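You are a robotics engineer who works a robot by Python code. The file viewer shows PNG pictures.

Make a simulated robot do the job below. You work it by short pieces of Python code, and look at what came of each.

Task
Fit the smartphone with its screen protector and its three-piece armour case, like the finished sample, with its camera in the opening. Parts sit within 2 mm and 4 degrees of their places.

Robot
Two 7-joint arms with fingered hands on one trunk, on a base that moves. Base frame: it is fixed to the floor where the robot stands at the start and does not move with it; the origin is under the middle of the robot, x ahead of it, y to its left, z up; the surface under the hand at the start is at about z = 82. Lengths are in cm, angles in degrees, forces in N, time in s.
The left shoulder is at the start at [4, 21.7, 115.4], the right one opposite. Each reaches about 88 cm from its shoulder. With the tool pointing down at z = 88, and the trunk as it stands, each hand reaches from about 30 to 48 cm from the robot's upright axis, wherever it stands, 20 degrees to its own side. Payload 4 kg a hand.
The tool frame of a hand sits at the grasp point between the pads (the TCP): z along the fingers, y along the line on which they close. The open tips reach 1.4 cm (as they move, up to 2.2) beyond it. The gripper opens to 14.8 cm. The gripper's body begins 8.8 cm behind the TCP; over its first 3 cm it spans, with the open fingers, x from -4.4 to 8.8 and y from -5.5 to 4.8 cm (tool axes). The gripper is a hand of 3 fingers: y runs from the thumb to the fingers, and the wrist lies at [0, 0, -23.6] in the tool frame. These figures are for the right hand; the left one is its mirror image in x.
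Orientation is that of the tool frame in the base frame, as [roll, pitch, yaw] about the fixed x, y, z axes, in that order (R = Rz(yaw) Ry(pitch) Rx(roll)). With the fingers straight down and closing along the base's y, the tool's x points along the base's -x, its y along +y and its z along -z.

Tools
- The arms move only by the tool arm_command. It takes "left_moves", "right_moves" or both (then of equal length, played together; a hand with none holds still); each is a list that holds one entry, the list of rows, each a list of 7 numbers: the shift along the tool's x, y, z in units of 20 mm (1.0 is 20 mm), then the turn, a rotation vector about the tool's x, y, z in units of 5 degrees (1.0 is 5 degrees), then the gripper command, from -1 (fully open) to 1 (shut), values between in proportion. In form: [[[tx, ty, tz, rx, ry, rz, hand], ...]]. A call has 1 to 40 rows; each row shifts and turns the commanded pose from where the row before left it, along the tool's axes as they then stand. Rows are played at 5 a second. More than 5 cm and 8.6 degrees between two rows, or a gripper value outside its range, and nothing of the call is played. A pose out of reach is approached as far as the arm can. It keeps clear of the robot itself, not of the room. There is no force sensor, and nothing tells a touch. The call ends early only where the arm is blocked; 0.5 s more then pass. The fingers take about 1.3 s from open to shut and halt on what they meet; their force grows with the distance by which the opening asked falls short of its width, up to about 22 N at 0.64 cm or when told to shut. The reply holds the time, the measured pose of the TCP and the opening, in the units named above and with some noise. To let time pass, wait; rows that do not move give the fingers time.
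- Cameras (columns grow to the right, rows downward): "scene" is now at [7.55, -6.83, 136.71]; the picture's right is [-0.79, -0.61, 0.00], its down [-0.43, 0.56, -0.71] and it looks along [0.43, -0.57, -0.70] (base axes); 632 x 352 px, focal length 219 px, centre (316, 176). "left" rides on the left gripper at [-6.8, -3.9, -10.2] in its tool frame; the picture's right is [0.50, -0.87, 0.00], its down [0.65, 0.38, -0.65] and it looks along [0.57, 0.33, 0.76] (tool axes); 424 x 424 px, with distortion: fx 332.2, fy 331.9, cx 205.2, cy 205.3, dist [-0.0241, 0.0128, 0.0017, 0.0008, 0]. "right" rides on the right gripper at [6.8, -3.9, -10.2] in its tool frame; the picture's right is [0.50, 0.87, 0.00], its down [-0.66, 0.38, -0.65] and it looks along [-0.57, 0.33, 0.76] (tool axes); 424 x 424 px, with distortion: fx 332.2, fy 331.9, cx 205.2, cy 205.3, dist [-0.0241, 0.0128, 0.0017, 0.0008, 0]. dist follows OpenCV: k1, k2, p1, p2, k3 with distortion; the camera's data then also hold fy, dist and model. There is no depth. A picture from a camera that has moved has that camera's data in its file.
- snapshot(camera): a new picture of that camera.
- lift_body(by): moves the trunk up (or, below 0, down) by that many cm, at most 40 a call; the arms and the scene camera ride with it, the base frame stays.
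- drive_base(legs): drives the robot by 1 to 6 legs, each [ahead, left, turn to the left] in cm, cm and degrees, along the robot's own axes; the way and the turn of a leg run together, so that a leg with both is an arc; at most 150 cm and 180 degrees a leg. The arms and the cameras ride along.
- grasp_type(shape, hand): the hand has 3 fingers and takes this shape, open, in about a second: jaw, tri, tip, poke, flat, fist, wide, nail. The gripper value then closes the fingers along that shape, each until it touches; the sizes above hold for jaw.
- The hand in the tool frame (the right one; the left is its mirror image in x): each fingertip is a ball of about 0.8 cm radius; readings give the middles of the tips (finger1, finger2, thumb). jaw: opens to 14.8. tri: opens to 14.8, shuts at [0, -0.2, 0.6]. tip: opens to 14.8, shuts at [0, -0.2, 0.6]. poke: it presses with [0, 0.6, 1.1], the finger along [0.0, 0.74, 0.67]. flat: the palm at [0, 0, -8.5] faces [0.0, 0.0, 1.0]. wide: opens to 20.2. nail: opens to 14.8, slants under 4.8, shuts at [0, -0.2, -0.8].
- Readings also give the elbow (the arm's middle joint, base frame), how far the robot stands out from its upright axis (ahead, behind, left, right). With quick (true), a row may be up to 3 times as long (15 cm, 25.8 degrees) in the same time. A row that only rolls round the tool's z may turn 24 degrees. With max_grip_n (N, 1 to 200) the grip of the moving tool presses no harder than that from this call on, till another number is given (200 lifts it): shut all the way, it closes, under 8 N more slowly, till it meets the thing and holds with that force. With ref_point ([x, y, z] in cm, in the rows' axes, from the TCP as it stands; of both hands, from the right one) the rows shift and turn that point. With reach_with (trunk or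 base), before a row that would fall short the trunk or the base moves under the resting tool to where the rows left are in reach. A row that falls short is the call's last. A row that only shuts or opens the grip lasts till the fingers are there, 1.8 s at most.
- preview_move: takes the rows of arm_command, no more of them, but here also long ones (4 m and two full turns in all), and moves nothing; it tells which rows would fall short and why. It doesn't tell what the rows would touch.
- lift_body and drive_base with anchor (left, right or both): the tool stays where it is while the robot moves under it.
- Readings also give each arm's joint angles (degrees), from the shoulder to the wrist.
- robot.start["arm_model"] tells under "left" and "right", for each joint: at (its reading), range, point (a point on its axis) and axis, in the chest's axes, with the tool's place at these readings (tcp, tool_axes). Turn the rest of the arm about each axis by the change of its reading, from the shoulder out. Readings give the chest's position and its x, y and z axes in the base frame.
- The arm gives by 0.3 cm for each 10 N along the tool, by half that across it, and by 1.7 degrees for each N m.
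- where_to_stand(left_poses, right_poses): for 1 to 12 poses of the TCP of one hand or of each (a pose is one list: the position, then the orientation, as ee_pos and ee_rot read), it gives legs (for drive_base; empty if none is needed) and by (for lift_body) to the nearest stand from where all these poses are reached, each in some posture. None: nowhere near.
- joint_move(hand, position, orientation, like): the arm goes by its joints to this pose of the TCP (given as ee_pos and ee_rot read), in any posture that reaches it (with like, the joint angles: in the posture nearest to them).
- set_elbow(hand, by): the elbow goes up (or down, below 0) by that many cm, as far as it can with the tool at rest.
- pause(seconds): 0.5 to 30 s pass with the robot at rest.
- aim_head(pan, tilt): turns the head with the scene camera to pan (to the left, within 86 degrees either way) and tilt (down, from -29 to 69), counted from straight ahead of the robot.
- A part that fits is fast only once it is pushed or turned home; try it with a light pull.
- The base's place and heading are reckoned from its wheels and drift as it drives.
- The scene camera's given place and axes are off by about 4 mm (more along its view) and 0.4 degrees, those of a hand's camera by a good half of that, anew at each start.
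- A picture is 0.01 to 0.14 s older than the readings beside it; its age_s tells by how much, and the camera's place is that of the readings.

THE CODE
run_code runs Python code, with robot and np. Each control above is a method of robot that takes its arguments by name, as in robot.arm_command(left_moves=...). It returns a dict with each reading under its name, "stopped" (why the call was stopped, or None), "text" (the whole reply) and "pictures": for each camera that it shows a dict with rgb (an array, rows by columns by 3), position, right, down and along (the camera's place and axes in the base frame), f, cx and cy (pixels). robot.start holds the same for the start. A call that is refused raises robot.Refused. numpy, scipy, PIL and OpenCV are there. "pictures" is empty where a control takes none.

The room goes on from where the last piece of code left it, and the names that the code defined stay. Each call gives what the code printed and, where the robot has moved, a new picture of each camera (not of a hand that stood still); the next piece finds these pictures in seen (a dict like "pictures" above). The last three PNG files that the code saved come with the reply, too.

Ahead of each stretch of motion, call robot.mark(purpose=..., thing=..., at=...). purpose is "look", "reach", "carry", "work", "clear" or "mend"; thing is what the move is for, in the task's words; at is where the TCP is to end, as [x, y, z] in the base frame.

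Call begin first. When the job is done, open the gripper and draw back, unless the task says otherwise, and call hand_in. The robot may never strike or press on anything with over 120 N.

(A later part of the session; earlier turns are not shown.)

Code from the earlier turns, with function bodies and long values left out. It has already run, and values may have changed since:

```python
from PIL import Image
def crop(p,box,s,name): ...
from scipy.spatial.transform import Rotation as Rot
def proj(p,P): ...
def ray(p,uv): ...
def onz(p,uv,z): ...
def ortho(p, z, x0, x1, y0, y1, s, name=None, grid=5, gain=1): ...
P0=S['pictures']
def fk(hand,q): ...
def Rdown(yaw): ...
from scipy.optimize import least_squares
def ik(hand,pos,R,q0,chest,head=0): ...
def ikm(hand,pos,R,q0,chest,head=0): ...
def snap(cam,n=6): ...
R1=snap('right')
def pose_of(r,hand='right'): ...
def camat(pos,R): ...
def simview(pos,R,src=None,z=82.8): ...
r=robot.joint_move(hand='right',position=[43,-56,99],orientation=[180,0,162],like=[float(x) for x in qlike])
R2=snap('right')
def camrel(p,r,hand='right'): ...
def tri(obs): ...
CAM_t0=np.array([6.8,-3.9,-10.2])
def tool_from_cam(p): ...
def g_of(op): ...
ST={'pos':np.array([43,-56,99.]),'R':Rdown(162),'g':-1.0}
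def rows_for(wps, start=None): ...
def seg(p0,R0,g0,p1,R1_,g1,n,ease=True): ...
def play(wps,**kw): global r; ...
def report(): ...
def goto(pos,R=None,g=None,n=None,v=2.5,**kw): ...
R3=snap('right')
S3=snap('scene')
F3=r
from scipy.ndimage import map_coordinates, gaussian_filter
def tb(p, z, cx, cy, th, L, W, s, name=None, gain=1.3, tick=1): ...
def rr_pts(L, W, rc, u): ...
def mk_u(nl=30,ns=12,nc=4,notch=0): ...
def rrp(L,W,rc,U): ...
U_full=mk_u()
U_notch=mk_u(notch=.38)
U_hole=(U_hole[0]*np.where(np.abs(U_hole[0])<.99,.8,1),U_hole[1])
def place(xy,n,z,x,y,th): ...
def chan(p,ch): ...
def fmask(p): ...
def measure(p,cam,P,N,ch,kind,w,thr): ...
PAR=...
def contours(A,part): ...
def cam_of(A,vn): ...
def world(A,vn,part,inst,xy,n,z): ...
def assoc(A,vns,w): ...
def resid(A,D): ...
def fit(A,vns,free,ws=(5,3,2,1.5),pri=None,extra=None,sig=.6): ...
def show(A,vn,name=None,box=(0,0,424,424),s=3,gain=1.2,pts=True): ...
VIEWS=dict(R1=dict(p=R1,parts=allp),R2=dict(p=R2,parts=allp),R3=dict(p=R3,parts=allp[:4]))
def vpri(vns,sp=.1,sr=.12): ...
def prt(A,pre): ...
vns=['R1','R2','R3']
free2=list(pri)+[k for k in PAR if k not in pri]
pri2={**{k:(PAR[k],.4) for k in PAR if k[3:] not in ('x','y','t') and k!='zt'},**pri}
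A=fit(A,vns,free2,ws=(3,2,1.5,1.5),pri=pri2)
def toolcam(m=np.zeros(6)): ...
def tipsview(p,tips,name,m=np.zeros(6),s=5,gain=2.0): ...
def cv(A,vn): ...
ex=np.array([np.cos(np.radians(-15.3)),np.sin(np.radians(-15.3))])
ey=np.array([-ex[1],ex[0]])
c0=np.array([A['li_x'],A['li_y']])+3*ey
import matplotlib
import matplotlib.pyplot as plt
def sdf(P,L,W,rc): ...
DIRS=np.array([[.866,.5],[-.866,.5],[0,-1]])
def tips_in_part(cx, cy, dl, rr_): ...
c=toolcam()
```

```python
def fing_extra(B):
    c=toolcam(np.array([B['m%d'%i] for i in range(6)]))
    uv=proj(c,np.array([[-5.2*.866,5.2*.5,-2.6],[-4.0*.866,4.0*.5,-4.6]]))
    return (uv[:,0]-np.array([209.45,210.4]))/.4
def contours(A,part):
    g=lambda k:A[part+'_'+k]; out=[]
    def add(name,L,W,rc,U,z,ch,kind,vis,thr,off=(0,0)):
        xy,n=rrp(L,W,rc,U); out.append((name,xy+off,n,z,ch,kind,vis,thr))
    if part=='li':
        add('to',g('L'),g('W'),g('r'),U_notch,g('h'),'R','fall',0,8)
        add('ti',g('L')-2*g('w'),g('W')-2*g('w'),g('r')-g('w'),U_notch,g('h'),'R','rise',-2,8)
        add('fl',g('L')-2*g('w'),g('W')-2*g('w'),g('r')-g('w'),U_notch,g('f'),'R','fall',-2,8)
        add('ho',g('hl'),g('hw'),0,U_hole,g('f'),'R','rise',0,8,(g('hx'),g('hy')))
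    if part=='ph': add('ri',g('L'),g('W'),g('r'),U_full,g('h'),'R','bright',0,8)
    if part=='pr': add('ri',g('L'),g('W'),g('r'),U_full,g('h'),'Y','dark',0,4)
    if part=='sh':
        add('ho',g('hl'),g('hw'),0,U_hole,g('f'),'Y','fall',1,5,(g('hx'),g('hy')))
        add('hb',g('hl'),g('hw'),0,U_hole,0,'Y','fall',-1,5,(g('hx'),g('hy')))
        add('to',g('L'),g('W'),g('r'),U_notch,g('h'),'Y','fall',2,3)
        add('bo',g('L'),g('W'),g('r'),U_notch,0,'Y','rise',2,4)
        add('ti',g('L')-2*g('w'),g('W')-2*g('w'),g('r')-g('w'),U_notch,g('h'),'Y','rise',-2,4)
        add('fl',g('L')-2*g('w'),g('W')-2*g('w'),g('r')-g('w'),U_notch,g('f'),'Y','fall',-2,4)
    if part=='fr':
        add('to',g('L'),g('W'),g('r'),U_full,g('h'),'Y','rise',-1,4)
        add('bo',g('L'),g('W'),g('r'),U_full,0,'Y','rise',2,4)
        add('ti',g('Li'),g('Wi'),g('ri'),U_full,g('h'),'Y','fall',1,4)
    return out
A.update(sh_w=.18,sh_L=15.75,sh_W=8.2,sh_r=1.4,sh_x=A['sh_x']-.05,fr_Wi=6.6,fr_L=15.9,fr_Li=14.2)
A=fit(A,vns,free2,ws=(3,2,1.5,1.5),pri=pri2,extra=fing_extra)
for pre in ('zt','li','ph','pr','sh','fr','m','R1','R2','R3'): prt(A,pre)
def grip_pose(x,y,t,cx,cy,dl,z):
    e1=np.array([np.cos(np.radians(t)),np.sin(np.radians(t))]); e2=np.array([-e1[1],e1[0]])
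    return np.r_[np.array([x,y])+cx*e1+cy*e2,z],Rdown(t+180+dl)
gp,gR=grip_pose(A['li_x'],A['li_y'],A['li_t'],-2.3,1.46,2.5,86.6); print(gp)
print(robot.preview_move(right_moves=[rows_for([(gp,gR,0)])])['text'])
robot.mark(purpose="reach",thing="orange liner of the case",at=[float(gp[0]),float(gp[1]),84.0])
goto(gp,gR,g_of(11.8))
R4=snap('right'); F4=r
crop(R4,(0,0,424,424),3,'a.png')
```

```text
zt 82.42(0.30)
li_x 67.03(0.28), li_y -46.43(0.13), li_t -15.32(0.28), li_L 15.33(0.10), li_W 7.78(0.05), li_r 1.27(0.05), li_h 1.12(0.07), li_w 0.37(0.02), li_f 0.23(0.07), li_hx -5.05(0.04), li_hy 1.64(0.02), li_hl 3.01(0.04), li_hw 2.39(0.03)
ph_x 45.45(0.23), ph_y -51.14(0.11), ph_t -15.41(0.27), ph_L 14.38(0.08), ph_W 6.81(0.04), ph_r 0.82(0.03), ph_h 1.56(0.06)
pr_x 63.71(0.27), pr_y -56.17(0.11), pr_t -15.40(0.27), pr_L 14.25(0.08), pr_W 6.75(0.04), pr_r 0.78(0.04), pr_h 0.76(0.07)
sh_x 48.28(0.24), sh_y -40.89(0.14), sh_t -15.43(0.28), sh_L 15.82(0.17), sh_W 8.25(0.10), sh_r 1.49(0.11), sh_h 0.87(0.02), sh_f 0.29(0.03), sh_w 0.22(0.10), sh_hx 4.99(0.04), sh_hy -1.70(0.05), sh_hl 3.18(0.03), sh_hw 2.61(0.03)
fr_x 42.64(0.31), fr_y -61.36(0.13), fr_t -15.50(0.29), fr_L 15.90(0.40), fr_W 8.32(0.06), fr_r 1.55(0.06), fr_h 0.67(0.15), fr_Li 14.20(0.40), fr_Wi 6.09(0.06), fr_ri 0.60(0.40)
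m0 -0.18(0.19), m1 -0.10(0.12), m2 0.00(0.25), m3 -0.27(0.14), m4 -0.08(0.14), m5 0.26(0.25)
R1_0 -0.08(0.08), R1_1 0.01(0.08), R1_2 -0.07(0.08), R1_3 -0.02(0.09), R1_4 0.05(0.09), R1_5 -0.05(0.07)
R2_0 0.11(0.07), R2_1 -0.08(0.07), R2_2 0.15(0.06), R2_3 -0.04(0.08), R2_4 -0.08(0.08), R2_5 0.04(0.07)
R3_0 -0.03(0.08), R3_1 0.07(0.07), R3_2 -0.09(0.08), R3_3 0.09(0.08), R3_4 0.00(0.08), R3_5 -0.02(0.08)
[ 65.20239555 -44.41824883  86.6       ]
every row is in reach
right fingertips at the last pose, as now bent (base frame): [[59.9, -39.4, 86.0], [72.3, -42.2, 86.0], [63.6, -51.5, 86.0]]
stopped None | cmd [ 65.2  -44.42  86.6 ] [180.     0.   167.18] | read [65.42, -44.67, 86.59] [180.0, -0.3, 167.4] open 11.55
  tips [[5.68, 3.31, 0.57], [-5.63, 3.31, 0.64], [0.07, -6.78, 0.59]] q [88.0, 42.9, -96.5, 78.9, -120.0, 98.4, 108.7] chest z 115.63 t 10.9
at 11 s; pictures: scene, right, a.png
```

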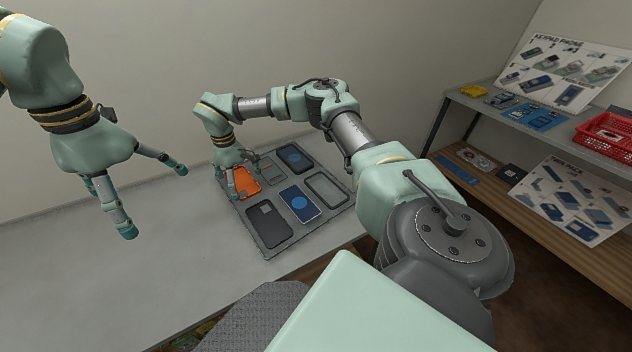

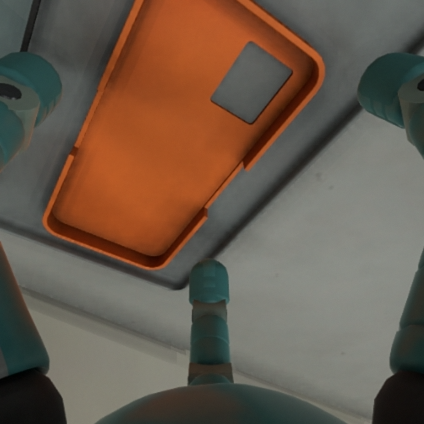

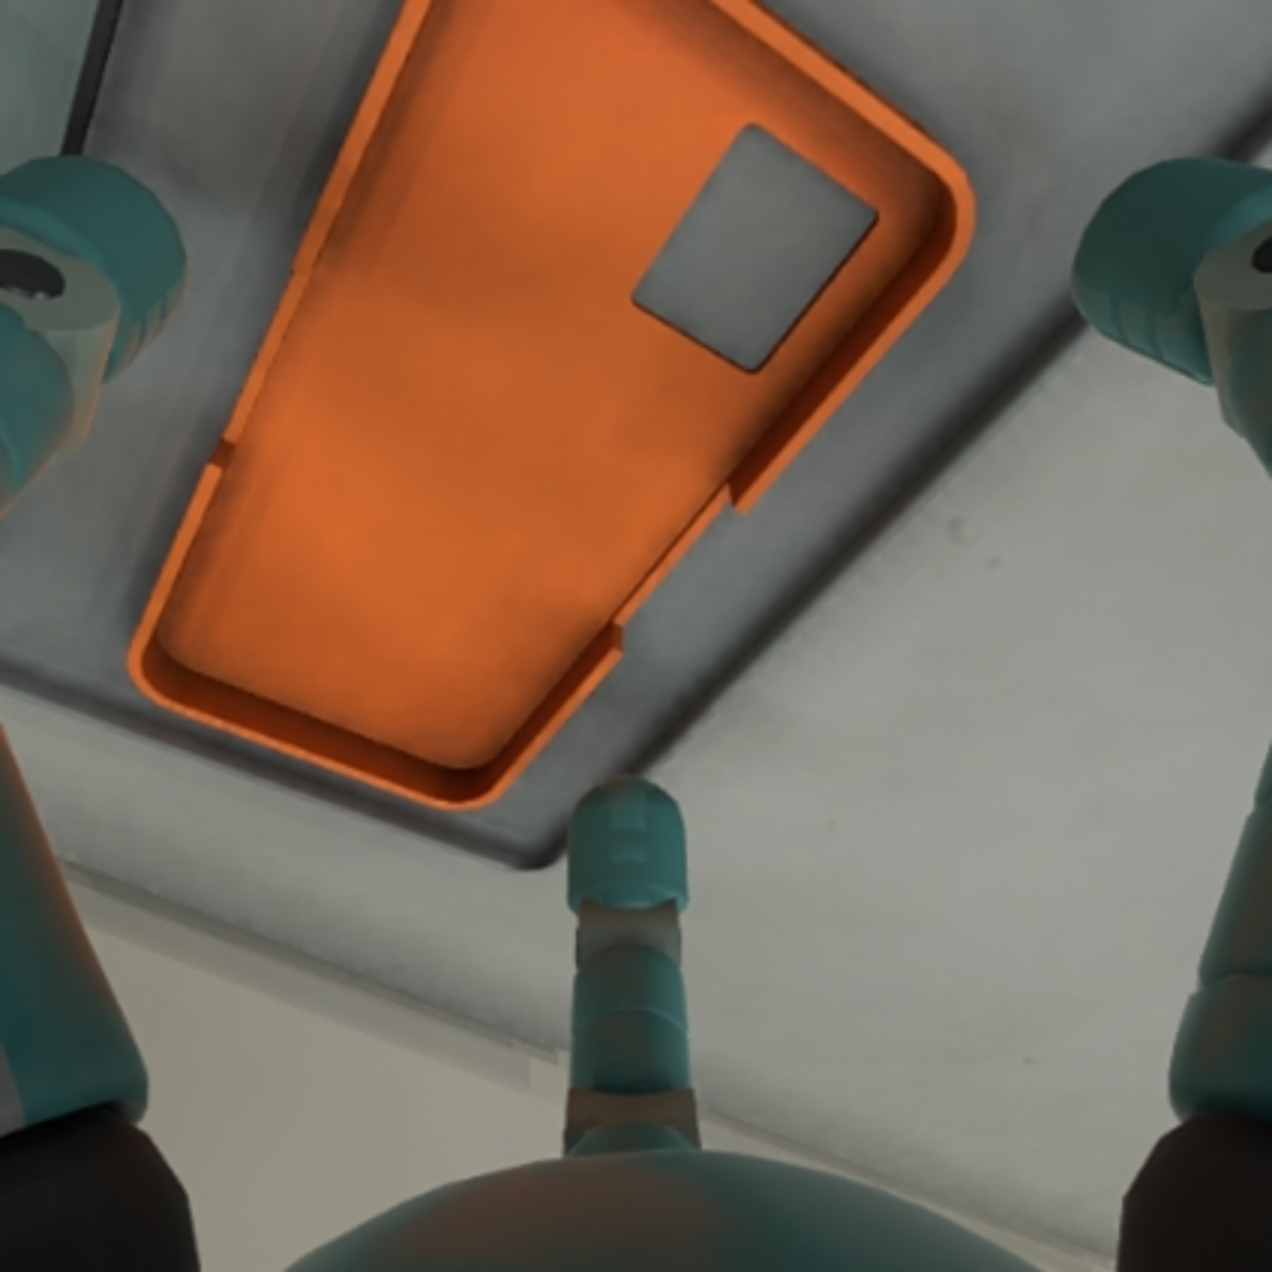

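```python
def addview(vn,p,F,parts,hand='right'):
    VIEWS[vn]=dict(p=p,parts=parts,F=F)
    pc,Rc=tool_from_cam(p); pe,Re=pose_of(F); w=Rot.from_matrix(Re@Rc.T).as_rotvec()
    dp=(pe+Re@CAM_t0-p['position'])/2; dw=np.degrees(w)/2
    for i in range(3): VP[vn+'_%d'%i]=(dp[i],.07); VP[vn+'_%d'%(i+3)]=(dw[i],.09)
    print(vn,'cam-tool',pc.round(2),Rot.from_matrix(Rc).as_euler('xyz',degrees=True).round(2),'read',F['right_ee_pos'],F['right_ee_rot'])
VP={}
F1={'right_ee_pos':[41.24,-51.35,112.27],'right_ee_rot':[179.7,-0.1,179.9]}; F2={'right_ee_pos':[43.14,-56.03,98.85],'right_ee_rot':[180,-0.1,161.9]}
rest=[(k,k) for k in ('ph','pr','sh','fr')]
addview('R1',R1,F1,[('li','li',('ho','fl'))]+rest); addview('R2',R2,F2,[('li','li',('ho','fl'))]+rest); addview('R3',R3,F3,[('li','li',('ho','fl'))]+rest[:3])
addview('R4',R4,F4,[('li','li')])
vns=['R1','R2','R3','R4']
def vkeys(vs): return [vn+'_%d'%i for vn in vs for i in range(6)]
A=fit(A,['R4'],vkeys(['R4']),ws=(8,5,3),pri=VP)
PRI={**pri2,**VP}
A=fit(A,vns,vkeys(vns)+list(PAR),ws=(3,2,1.5,1.5),pri=PRI,extra=fing_extra)
for pre in ('zt','li','ph','pr','sh','fr','m','R1','R2','R3','R4'): prt(A,pre)
def tool_of(A,vn):
    c=cam_of(A,vn); tc=toolcam(np.array([A['m%d'%i] for i in range(6)]))
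    M=np.stack([c['right'],c['down'],c['along']],1); Mt=np.stack([tc['right'],tc['down'],tc['along']],1)
    R=M@Mt.T; return c['position']-R@tc['position'],R
def in_part(A,inst,P):
    t=np.radians(A[inst+'_t']); d=np.atleast_2d(P)-[A[inst+'_x'],A[inst+'_y'],A['zt']]
    return np.c_[d[:,0]*np.cos(t)+d[:,1]*np.sin(t),-d[:,0]*np.sin(t)+d[:,1]*np.cos(t),d[:,2]]
def where(A,vn,inst):
    p,R=tool_of(A,vn); e=Rot.from_matrix(R).as_euler('xyz',degrees=True)
    print('tool',p.round(2),e.round(2),'| in part',in_part(A,inst,p).round(2),'dyaw',round((e[2]-A[inst+'_t']+90)%180-90,2))
    T=in_part(A,inst,p+np.array(VIEWS[vn]['F']['right_fingertips'])@R.T); print('tips in part',T.round(2).tolist()); return T
T=where(A,'R4','li'); print(sdf(T[:,:2],A['li_L'],A['li_W'],A['li_r'])-.8)
show(A,'R4','a.png',(0,0,424,330),3)
print(in_part(A,'li',onz(cv(A,'R4'),np.array([[296,272],[214,464],[744,512],[620,655]])/3,A['zt']+A['li_h'])).round(2))
```

```text
R1 cam-tool [ 41.29 -51.24 112.3 ] [ 179.66   -0.19 -179.93] read [41.24, -51.35, 112.27] [179.7, -0.1, 179.9]
R2 cam-tool [ 42.96 -55.94  98.77] [179.84  -0.21 161.84] read [43.14, -56.03, 98.85] [180, -0.1, 161.9]
R3 cam-tool [ 54.03 -50.15  91.85] [-179.93   -0.27  165.2 ] read [53.94, -50.09, 91.79] [-179.9, -0.2, 165.1]
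R4 cam-tool [ 65.19 -44.56  86.62] [179.86  -0.25 167.46] read [65.42, -44.67, 86.59] [180.0, -0.3, 167.4]
zt 82.45(0.27)
li_x 67.01(0.22), li_y -46.44(0.08), li_t -15.13(0.21), li_L 15.21(0.07), li_W 7.65(0.03), li_r 1.19(0.03), li_h 1.15(0.08), li_w 0.25(0.01), li_f 0.23(0.08), li_hx -4.98(0.02), li_hy 1.68(0.01), li_hl 2.99(0.02), li_hw 2.39(0.02)
ph_x 45.50(0.20), ph_y -51.15(0.09), ph_t -15.36(0.20), ph_L 14.36(0.05), ph_W 6.80(0.02), ph_r 0.81(0.03), ph_h 1.56(0.06)
pr_x 63.73(0.22), pr_y -56.16(0.08), pr_t -15.36(0.20), pr_L 14.24(0.06), pr_W 6.74(0.02), pr_r 0.77(0.04), pr_h 0.79(0.07)
sh_x 48.33(0.21), sh_y -40.90(0.10), sh_t -15.38(0.21), sh_L 15.80(0.16), sh_W 8.24(0.10), sh_r 1.48(0.11), sh_h 0.86(0.02), sh_f 0.29(0.03), sh_w 0.22(0.10), sh_hx 4.99(0.03), sh_hy -1.70(0.05), sh_hl 3.17(0.02), sh_hw 2.60(0.03)
fr_x 42.68(0.29), fr_y -61.35(0.11), fr_t -15.45(0.23), fr_L 15.90(0.40), fr_W 8.31(0.05), fr_r 1.54(0.06), fr_h 0.70(0.14), fr_Li 14.20(0.40), fr_Wi 6.07(0.06), fr_ri 0.60(0.40)
m0 -0.22(0.18), m1 -0.09(0.11), m2 0.00(0.25), m3 -0.33(0.11), m4 -0.08(0.10), m5 0.21(0.18)
R1_0 -0.09(0.06), R1_1 -0.03(0.06), R1_2 -0.08(0.06), R1_3 -0.04(0.07), R1_4 0.00(0.07), R1_5 -0.06(0.05)
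R2_0 0.12(0.05), R2_1 -0.08(0.05), R2_2 0.15(0.05), R2_3 -0.10(0.07), R2_4 -0.11(0.06), R2_5 0.04(0.06)
R3_0 -0.03(0.04), R3_1 0.07(0.04), R3_2 -0.07(0.05), R3_3 0.03(0.07), R3_4 -0.04(0.07), R3_5 -0.04(0.06)
R4_0 0.12(0.06), R4_1 -0.04(0.06), R4_2 -0.02(0.05), R4_3 -0.07(0.08), R4_4 0.06(0.08), R4_5 -0.08(0.08)
tool [ 65.3  -44.62  86.59] [179.94  -0.29 167.38] | in part [[-2.13  1.31  4.13]] dyaw 2.52
tips in part [[-7.95, 4.37, 3.59], [3.35, 4.87, 3.47], [-1.9, -5.47, 3.54]]
[0.32288653 0.2414536  0.84161862]
[[-1.8  -3.75  1.15]
 [ 1.77 -3.74  1.15]
 [-1.85  3.78  1.15]
 [ 1.87  3.78  1.15]]
at 11 s; pictures: a.png
```

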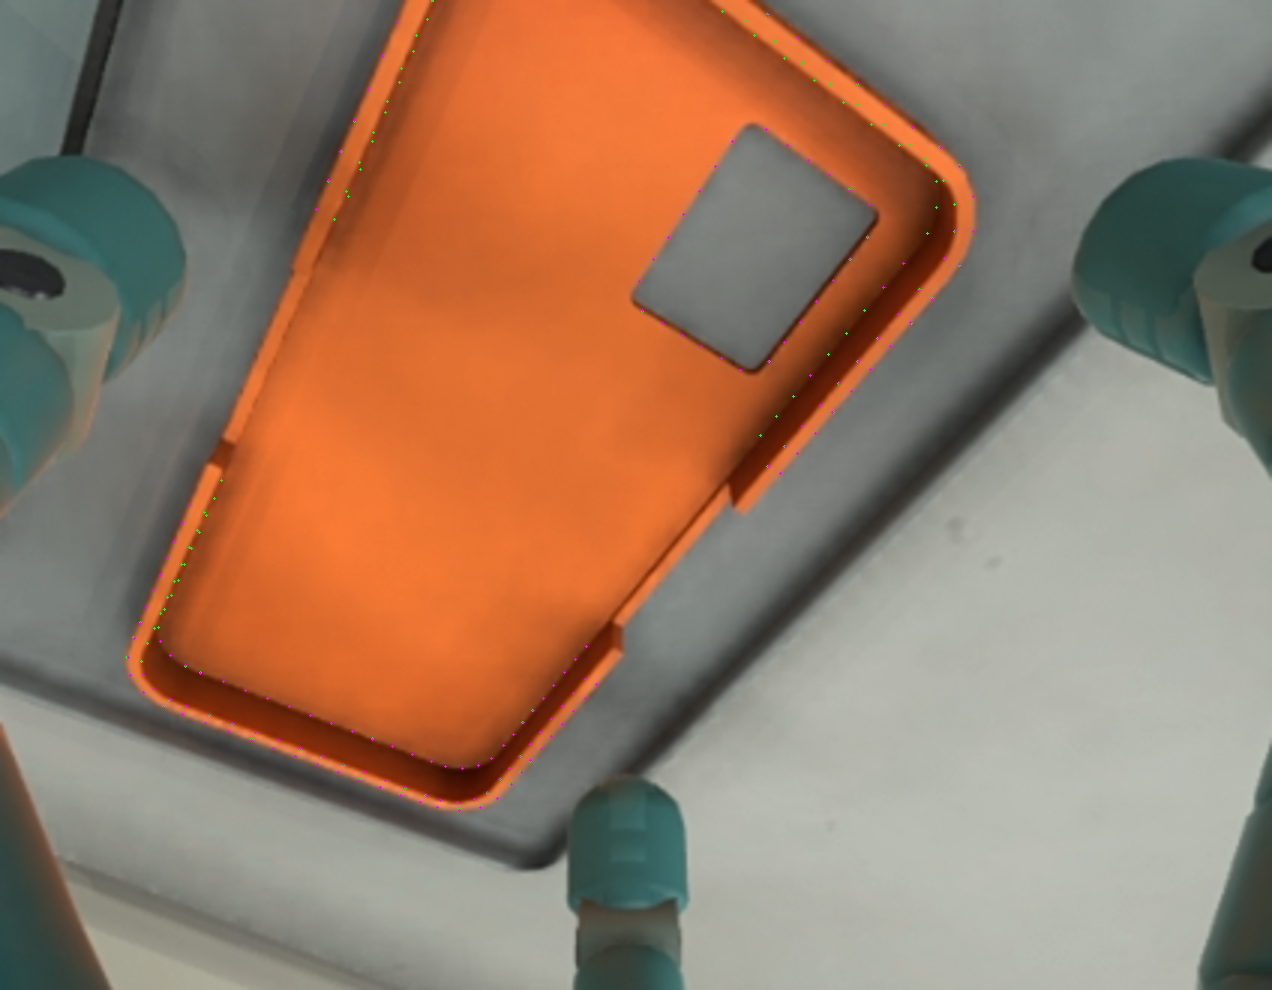

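```python
tgt=ST['pos']+np.r_[-.15*ex+.17*ey,-2.6]
goto(tgt,n=5)
R5=snap('right'); F5=r
addview('R5',R5,F5,[('li','li')])
A5=fit(A,['R5'],vkeys(['R5']),ws=(10,6,3,2),pri=VP); prt(A5,'R5')
T=where(A5,'R5','li'); print(sdf(T[:,:2],A['li_L'],A['li_W'],A['li_r'])-.8)
show(A5,'R5','a.png',(0,0,424,330),3,gain=1.5)
```

```text
stopped None | cmd [ 65.1  -44.21  84.  ] [180.     0.   167.18] | read [65.06, -44.26, 84.07] [180.0, -0.2, 167.4] open 11.55
  tips [[5.68, 3.31, 0.57], [-5.63, 3.31, 0.64], [0.07, -6.78, 0.59]] q [85.0, 42.4, -96.1, 78.6, -120.7, 95.7, 110.3] chest z 115.63 t 12.2
R5 cam-tool [ 65.16 -44.37  84.  ] [179.89  -0.25 167.39] read [65.06, -44.26, 84.07] [180.0, -0.2, 167.4]
R5_0 -0.06(0.01), R5_1 0.03(0.02), R5_2 0.11(0.01), R5_3 -0.07(0.07), R5_4 -0.01(0.05), R5_5 0.05(0.04)
tool [ 65.1  -44.34  84.11] [179.95  -0.22 167.44] | in part [[-2.4   1.53  1.65]] dyaw 2.58
tips in part [[-8.22, 4.58, 1.11], [3.08, 5.09, 0.99], [-2.16, -5.25, 1.06]]
[0.66224374 0.4651352  0.62358976]
at 12 s; pictures: scene, right, a.png
```

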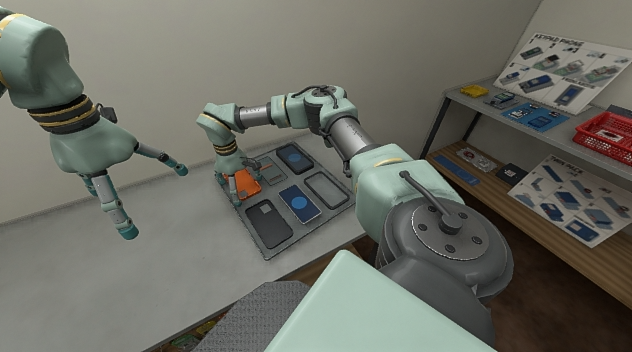

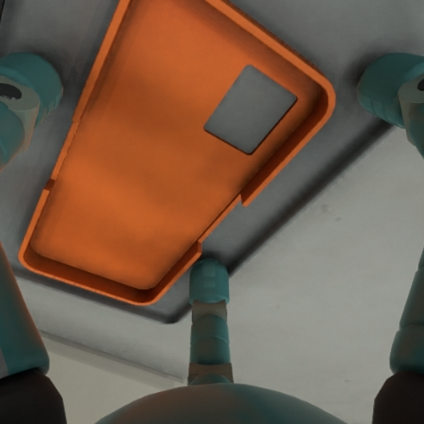

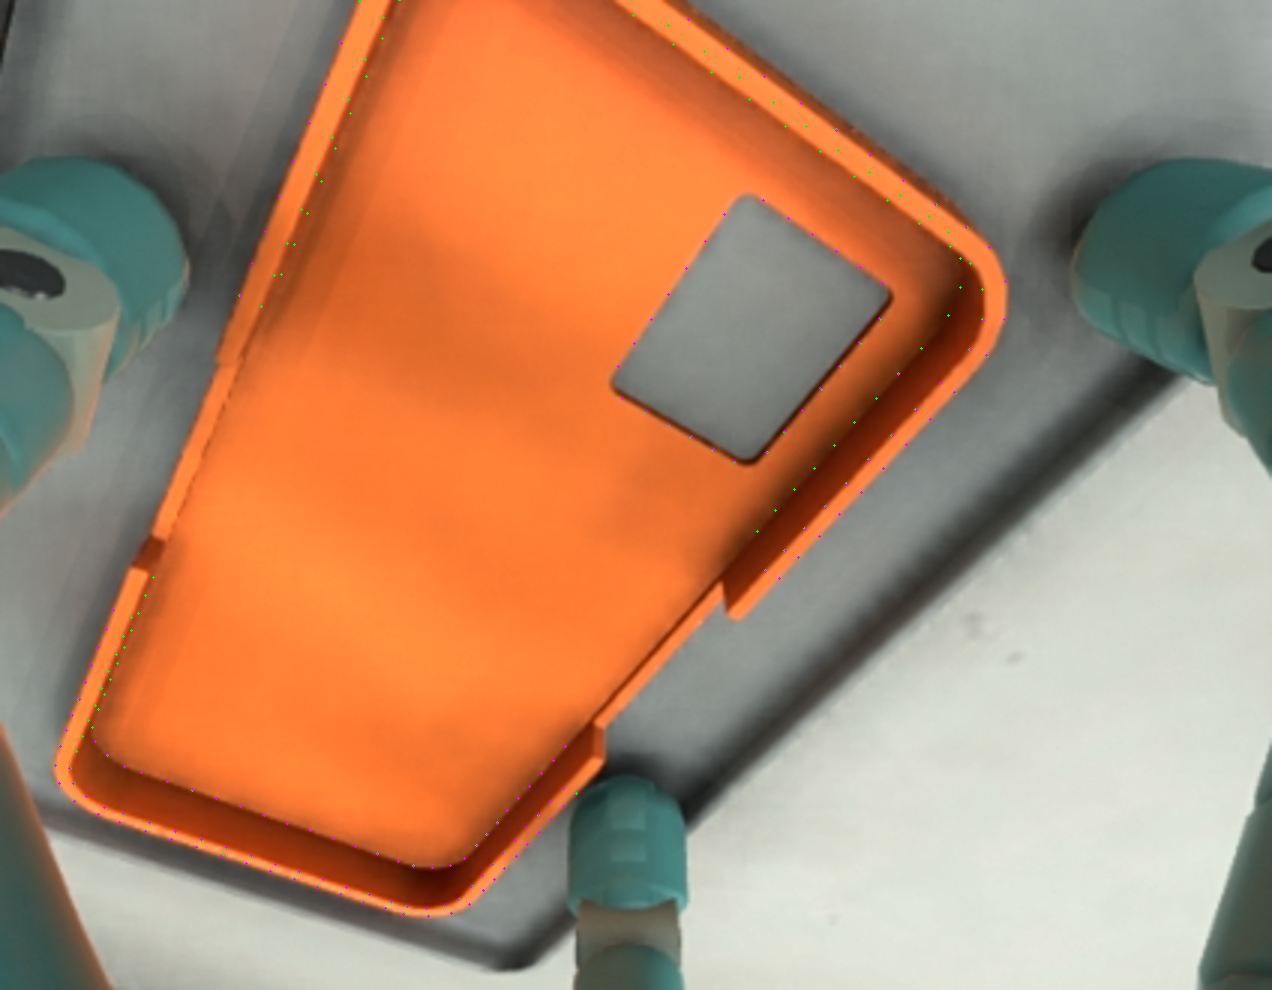

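```python
tgt=ST['pos']+np.r_[.07*ex-.05*ey,-.1]
play([(tgt,ST['R'],ST['g']),(tgt,ST['R'],ST['g']),(tgt,ST['R'],1.0)],max_grip_n=6)
R6=snap('right'); F6=r
def held_fit(vn,p,F,part,guess,only=None,ws=(10,6,3,2),A0=None,tilt=True,pri_s=(.6,.6,4,.5,4,4)):
    # fit a part with its own free pose (inst = vn+part) in one view
    inst='h'+vn+part; B=dict(A0 or A)
    ent=(part,inst)+((only,) if only else ())
    if vn not in VIEWS: addview(vn,p,F,[])
    old=VIEWS[vn]['parts']; VIEWS[vn]['parts']=[ent]
    ks=[inst+'_'+k for k in 'xytzab']
    for k,v in zip(ks,guess): B[k]=v
    for k in vkeys([vn]): B.setdefault(k,VP[k][0])
    B=fit(B,[vn],ks,ws=ws,pri={k:(B[k],s) for k,s in zip(ks,pri_s)})
    VIEWS[vn]['parts']=[e for e in old if e[1]!=inst]+[ent]; prt(B,inst); e=np.concatenate(resid(B,B['_D'])); print('n',len(e),'rms',np.std(e).round(2)); return B,inst
def part_pose(B,inst):
    R=Rot.from_rotvec(np.radians([B.get(inst+'_a',0),B.get(inst+'_b',0),0])).as_matrix()@Rot.from_euler('z',B[inst+'_t'],degrees=True).as_matrix()
    return np.array([B[inst+'_x'],B[inst+'_y'],B['zt']+B.get(inst+'_z',0)]),R
def rel(B,vn,inst):
    p,R=tool_of(B,vn); q,Q=part_pose(B,inst); return R.T@(q-p),R.T@Q
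B,inst=held_fit('R6',R6,F6,'li',[A['li_x'],A['li_y'],A['li_t'],0,0,0])
T=where(B,'R6',inst); print(sdf(T[:,:2],A['li_L'],A['li_W'],A['li_r'])-.8)
t,Q=rel(B,'R6',inst); print(t.round(2),Rot.from_matrix(Q).as_euler('xyz',degrees=True).round(2))
show(B,'R6','a.png',(0,0,424,330),3,gain=1.5)
```

```text
stopped None | cmd [ 65.16 -44.28  83.9 ] [180.     0.   167.18] | read [65.28, -44.33, 83.86] [180.0, -0.2, 167.4] open 9.67
  tips [[5.02, 2.93, 0.68], [-4.45, 2.55, 0.53], [0.0, -6.0, 0.53]] q [84.9, 42.3, -96.1, 78.3, -120.7, 95.6, 110.2] chest z 115.63 t 13.9
R6 cam-tool [ 65.14 -44.24  83.83] [ 1.7991e+02 -1.7000e-01  1.6737e+02] read [65.28, -44.33, 83.86] [180.0, -0.2, 167.4]
hR6li_x 67.13(0.01), hR6li_y -46.58(0.00), hR6li_t -17.37(0.04), hR6li_z -0.15(0.01), hR6li_a 0.05(0.12), hR6li_b -0.07(0.09)
n 161 rms 0.17
tool [ 65.21 -44.28  83.84] [179.96  -0.19 167.38] | in part [[-2.51  1.62  1.39]] dyaw 4.76
tips in part [[-7.76, 4.12, 0.73], [1.71, 4.53, 0.85], [-2.02, -4.36, 0.85]]
[ 0.01248063 -0.09733051 -0.26054217]
[-2.38 -1.82  1.53] [-179.96    0.24 -175.24]
at 14 s; pictures: scene, right, a.png
```

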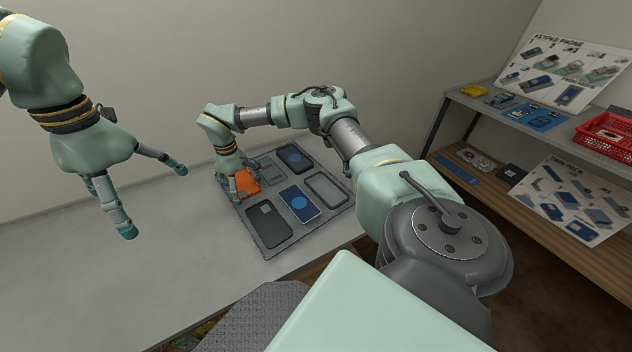

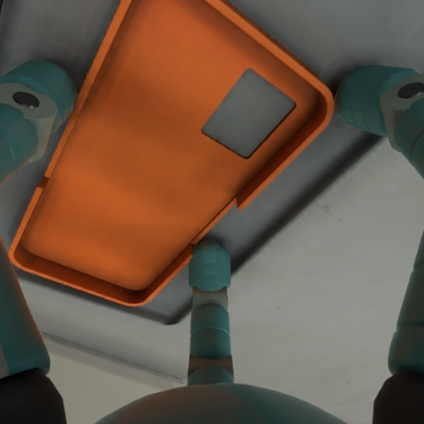

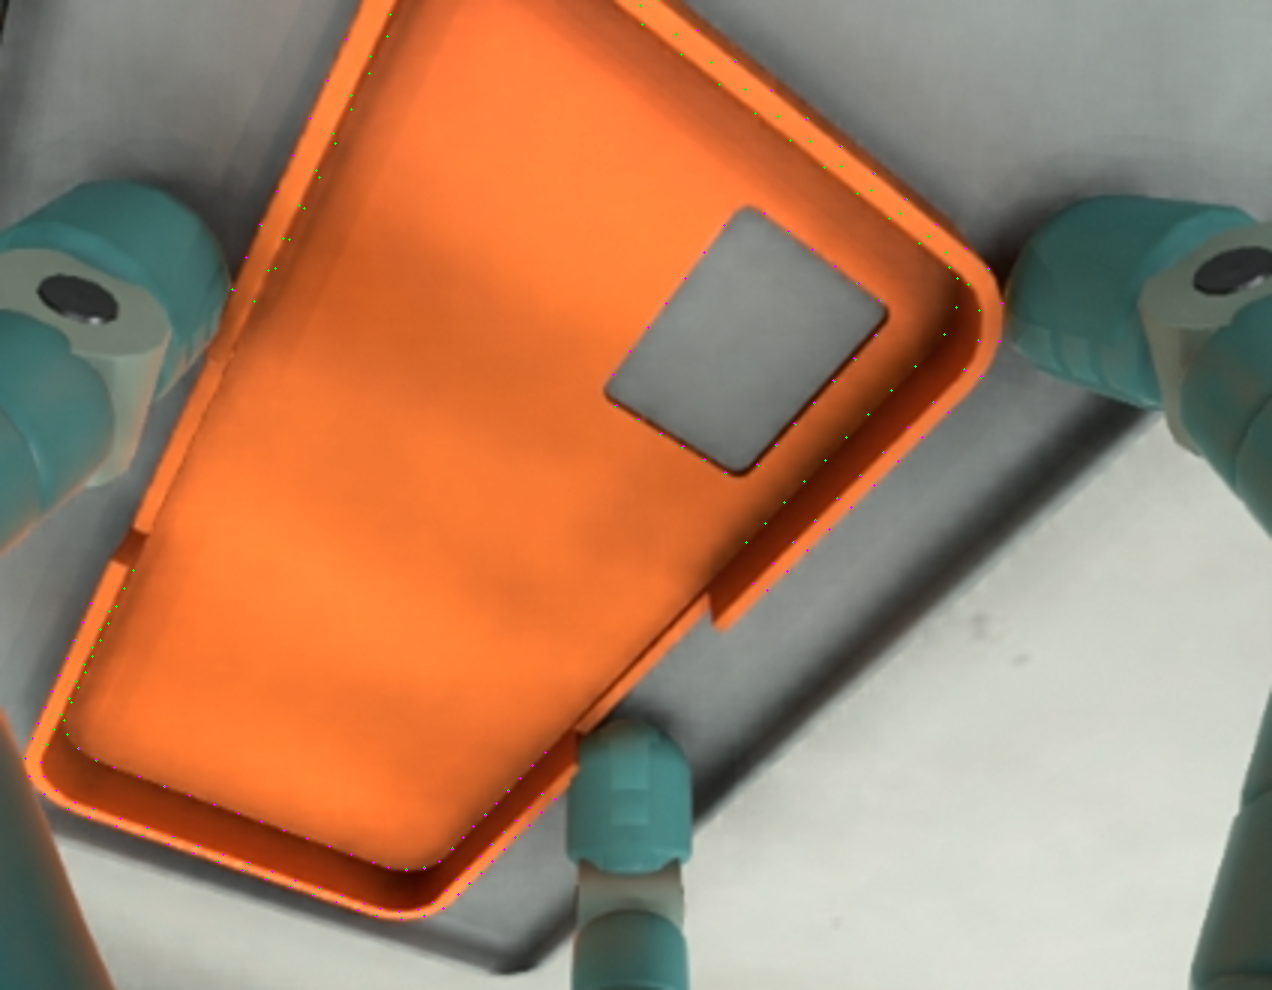

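```python
R6b=snap('right')
print(np.abs(R6b['rgb'].astype(float)-R6['rgb']).mean(),R6b['position'],R6['position'],R6b['age_s'],R6['age_s'])
print(r['text'])
a=np.hstack([R6['rgb'][190:310,150:270],R6b['rgb'][190:310,150:270]]); crop(a,(0,0,240,120),5,'a.png')
```

```text
2.250535852023259 [ 57.68 -46.58  94.04] [ 57.68 -46.58  94.04] 0.117 0.117
clock: 13.9
left_ee_pos: [57.65, -21.98, 106.04]
left_ee_rot: [-180.0, -0.1, 179.9]
left_opening: 14.8
left_shape: jaw
left_fingertips: [[-7.14, 4.03, 0.62], [7.08, 4.1, 0.58], [0.02, -8.22, 0.58]]
left_joint angles: [109.9, -0.8, -94.0, 73.1, -106.5, 112.0, -53.0]
left_elbow: [46.67, 4.42, 128.06]
right_ee_pos: [65.28, -44.33, 83.86]
right_ee_rot: [180.0, -0.2, 167.4]
right_opening: 9.67
right_shape: jaw
right_fingertips: [[5.02, 2.93, 0.68], [-4.45, 2.55, 0.53], [0.0, -6.0, 0.53]]
right_joint angles: [84.9, 42.3, -96.1, 78.3, -120.7, 95.6, 110.2]
right_elbow: [41.34, -58.04, 112.89]
right joints allow a turn about the tool's z of: [80.0, -280.0]
trunk travel left (down, up): [-32.5, 18.1]
robot x, y, heading: [8.25, -13.57, -0.2]
stands out: [65.0, 27.6, 27.6, 51.3]
chest position: [8.66, -14.25, 115.63]
chest axes: [[1.0, 0.0002, -0.0051], [-0.0002, 1.0, 0.0017], [0.0051, -0.0017, 1.0]]
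head pan, tilt: [-52.5, 44.3]
at 14 s; pictures: a.png
```

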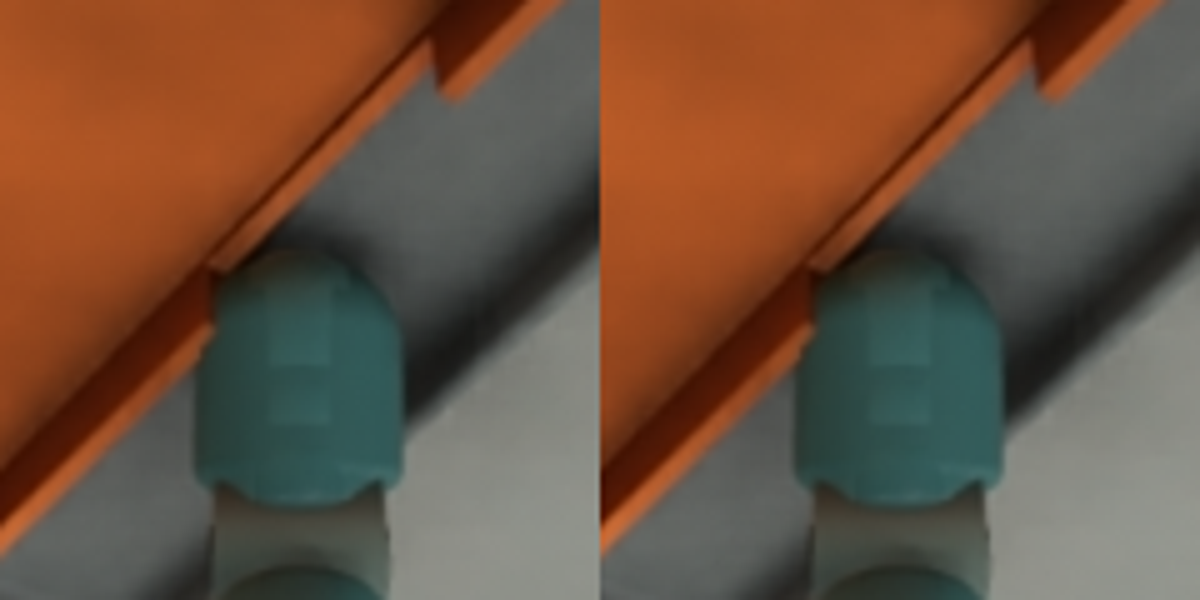

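```python
robot.mark(purpose="carry",thing="orange liner into the back shell",at=[50.3,-43.2,84.6])
goto(ST['pos']+[0,0,2.0],n=4)
R7=snap('right'); F7=r
q,Q=part_pose(B,inst)
B,inst=held_fit('R7',R7,F7,'li',[q[0],q[1],B[inst+'_t'],1.8,0,0])
t,Q=rel(B,'R7',inst); print(t.round(2),Rot.from_matrix(Q).as_euler('xyz',degrees=True).round(2))
show(B,'R7','a.png',(0,0,424,330),3,gain=1.5)
```

```text
stopped None | cmd [ 65.16 -44.28  85.9 ] [180.     0.   167.18] | read [65.14, -44.33, 85.86] [180.0, -0.2, 167.4] open 8.97
  tips [[4.53, 2.92, 0.61], [-3.75, 2.31, 0.48], [0.05, -5.78, 0.61]] q [87.2, 42.7, -96.2, 79.3, -120.4, 97.9, 109.6] chest z 115.63 t 15.1
R7 cam-tool [ 65.16 -44.34  85.85] [179.88  -0.21 167.3 ] read [65.14, -44.33, 85.86] [180.0, -0.2, 167.4]
hR7li_x 67.43(0.01), hR7li_y -46.69(0.00), hR7li_t -20.30(0.05), hR7li_z 1.79(0.01), hR7li_a -0.30(0.13), hR7li_b 1.06(0.10)
n 156 rms 0.27
[-2.75 -1.8   1.6 ] [ 179.32   -0.68 -172.35]
at 15 s; pictures: scene, right, a.png
```

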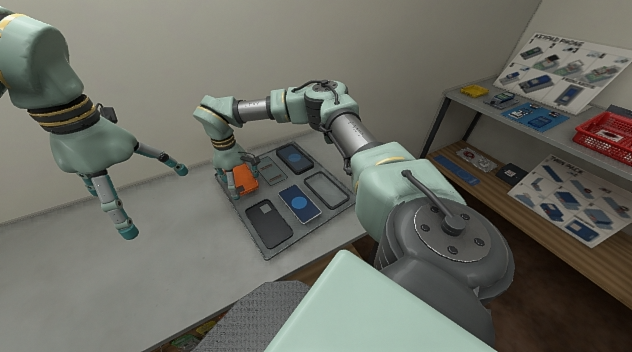

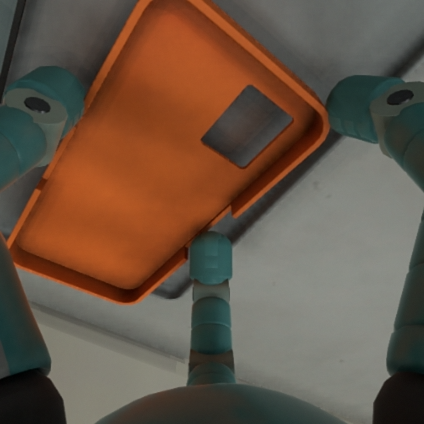

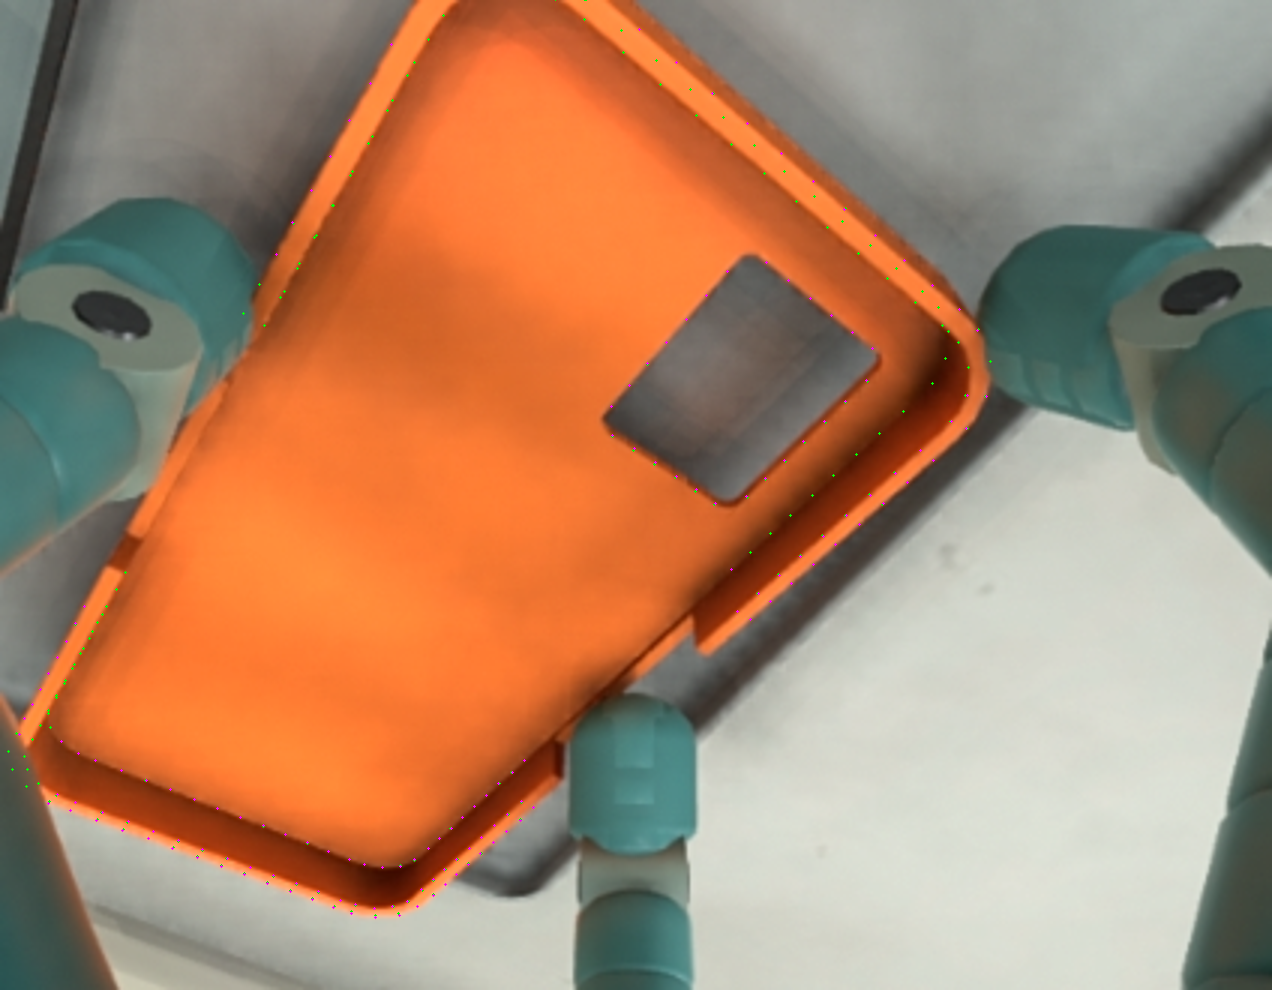

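```python
p,R=tool_of(B,'R7'); q,Q=part_pose(B,inst)
T=(p+np.array(F7['right_fingertips'])@R.T-q)@Q; print(T.round(2), sdf(T[:,:2],A['li_L'],A['li_W'],A['li_r'])-.8)
R7b=snap('right'); print(R7b['position'],R7['position'],np.abs(R7b['rgb'].astype(float)-R7['rgb']).mean())
crop(np.clip(R7b['rgb']*1.5,0,255).astype(np.uint8),(160,180,270,300),8,'a.png')
crop(np.clip(R7b['rgb']*1.5,0,255).astype(np.uint8),(0,50,130,210),6,'b.png')
S7=snap('scene'); crop(S7,(200,140,280,215),12,'c.png')
c=cv(B,'R5') if False else None
# sill height from the picture before the grip
for z in (.3,.4,.5,.6): print(z,in_part(A5,'li',onz(cv(A5,'R5'),np.array([[665,663],[653,655],[195,470],[180,468]])/3,A['zt']+z)).round(2)[:,1])
```

```text
[[-7.85  3.7   0.94]
 [ 0.43  4.2   1.18]
 [-2.25 -4.33  0.92]] [-0.20472017 -0.42720654 -0.29867922]
[ 57.7  -46.68  96.07] [ 57.7  -46.68  96.07] 4.341094843953957
0.3 [ 3.88  3.62 -3.61 -3.8 ]
0.4 [ 3.82  3.56 -3.6  -3.79]
0.5 [ 3.76  3.51 -3.6  -3.78]
0.6 [ 3.7   3.45 -3.59 -3.77]
at 15 s; pictures: a.png, b.png, c.png
```

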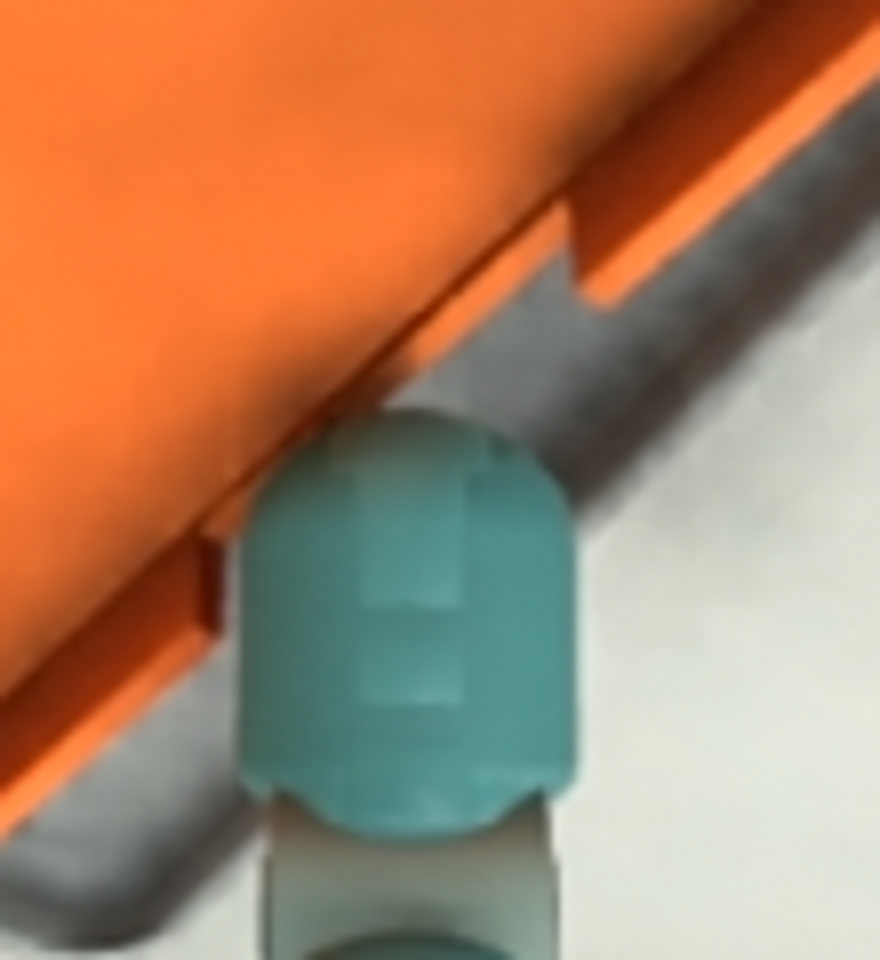

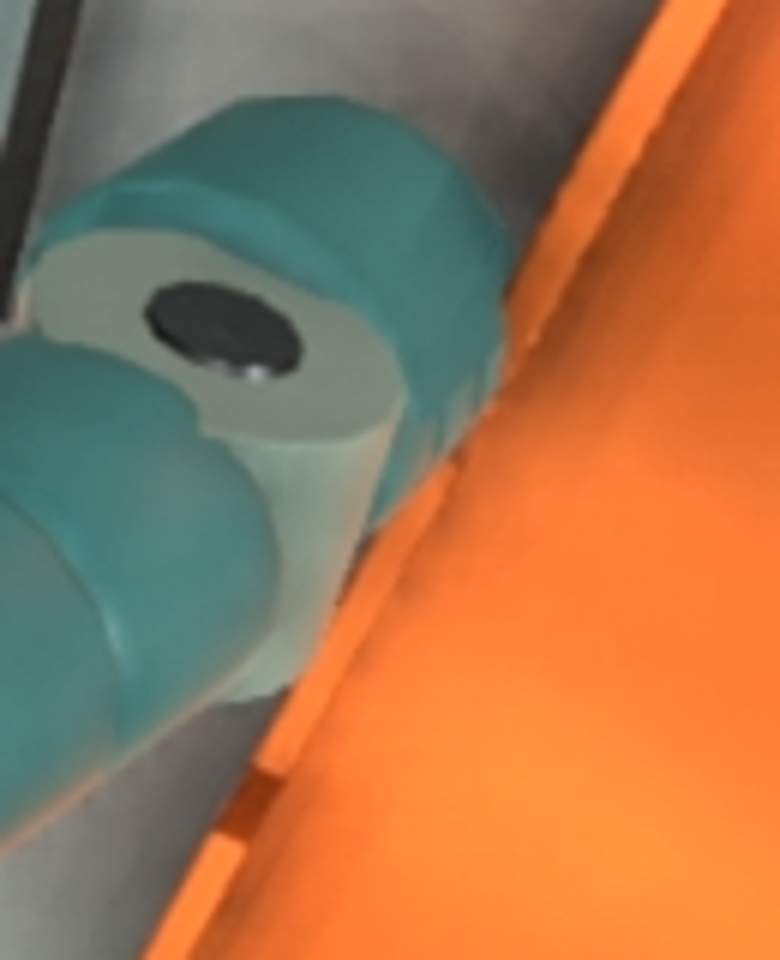

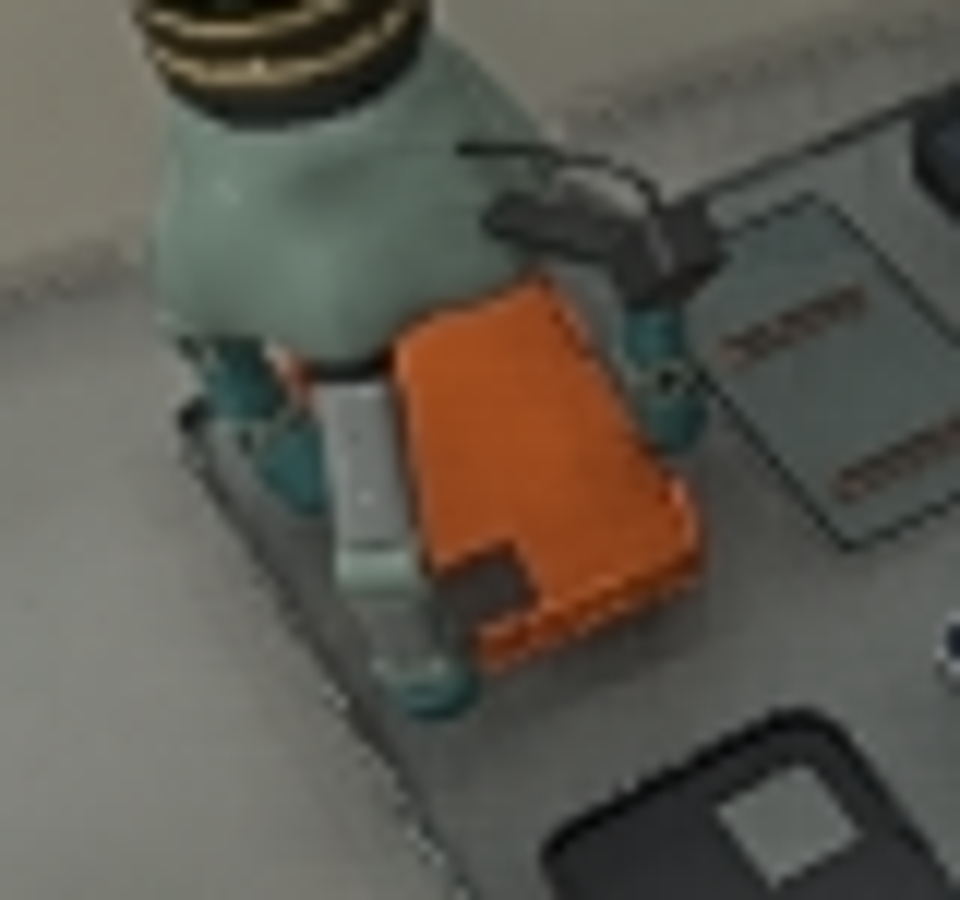

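```python
robot.mark(purpose="mend",thing="orange liner",at=[float(ST['pos'][0]),float(ST['pos'][1]),84.0])
p0=ST['pos'].copy(); p1=p0+[0,0,-1.9]; Rr=ST['R']
play(seg(p0,Rr,1.0,p1,Rr,1.0,3)+[(p1,Rr,1.0),(p1,Rr,g_of(11.9))])
R8=snap('right'); F8=r
B,inst=held_fit('R8',R8,F8,'li',[67.4,-46.7,-20.3,0,0,0])
T=where(B,'R8',inst); print(sdf(T[:,:2],A['li_L'],A['li_W'],A['li_r'])-.8)
show(B,'R8','a.png',(0,0,424,330),3,gain=1.5)
```

```text
stopped None | cmd [ 65.16 -44.28  84.  ] [180.     0.   167.18] | read [65.17, -44.29, 83.99] [180.0, -0.2, 167.4] open 11.69
  tips [[5.81, 3.41, 0.61], [-5.9, 3.43, 0.58], [-0.03, -6.77, 0.62]] q [85.0, 42.3, -96.0, 78.3, -120.8, 95.8, 110.1] chest z 115.63 t 17.3
R8 cam-tool [ 65.22 -44.41  83.95] [179.85  -0.2  167.29] read [65.17, -44.29, 83.99] [180.0, -0.2, 167.4]
hR8li_x 67.51(0.01), hR8li_y -46.72(0.00), hR8li_t -20.18(0.04), hR8li_z -0.14(0.01), hR8li_a 0.11(0.11), hR8li_b -0.05(0.09)
n 163 rms 0.15
tool [ 65.2  -44.35  83.97] [179.92  -0.2  167.35] | in part [[-2.99  1.43  1.51]] dyaw 7.52
tips in part [[-9.2, 4.05, 0.93], [2.41, 5.6, 0.92], [-2.07, -5.28, 0.89]]
[1.12575549 0.97550407 0.65770496]
at 17 s; pictures: scene, right, a.png
```

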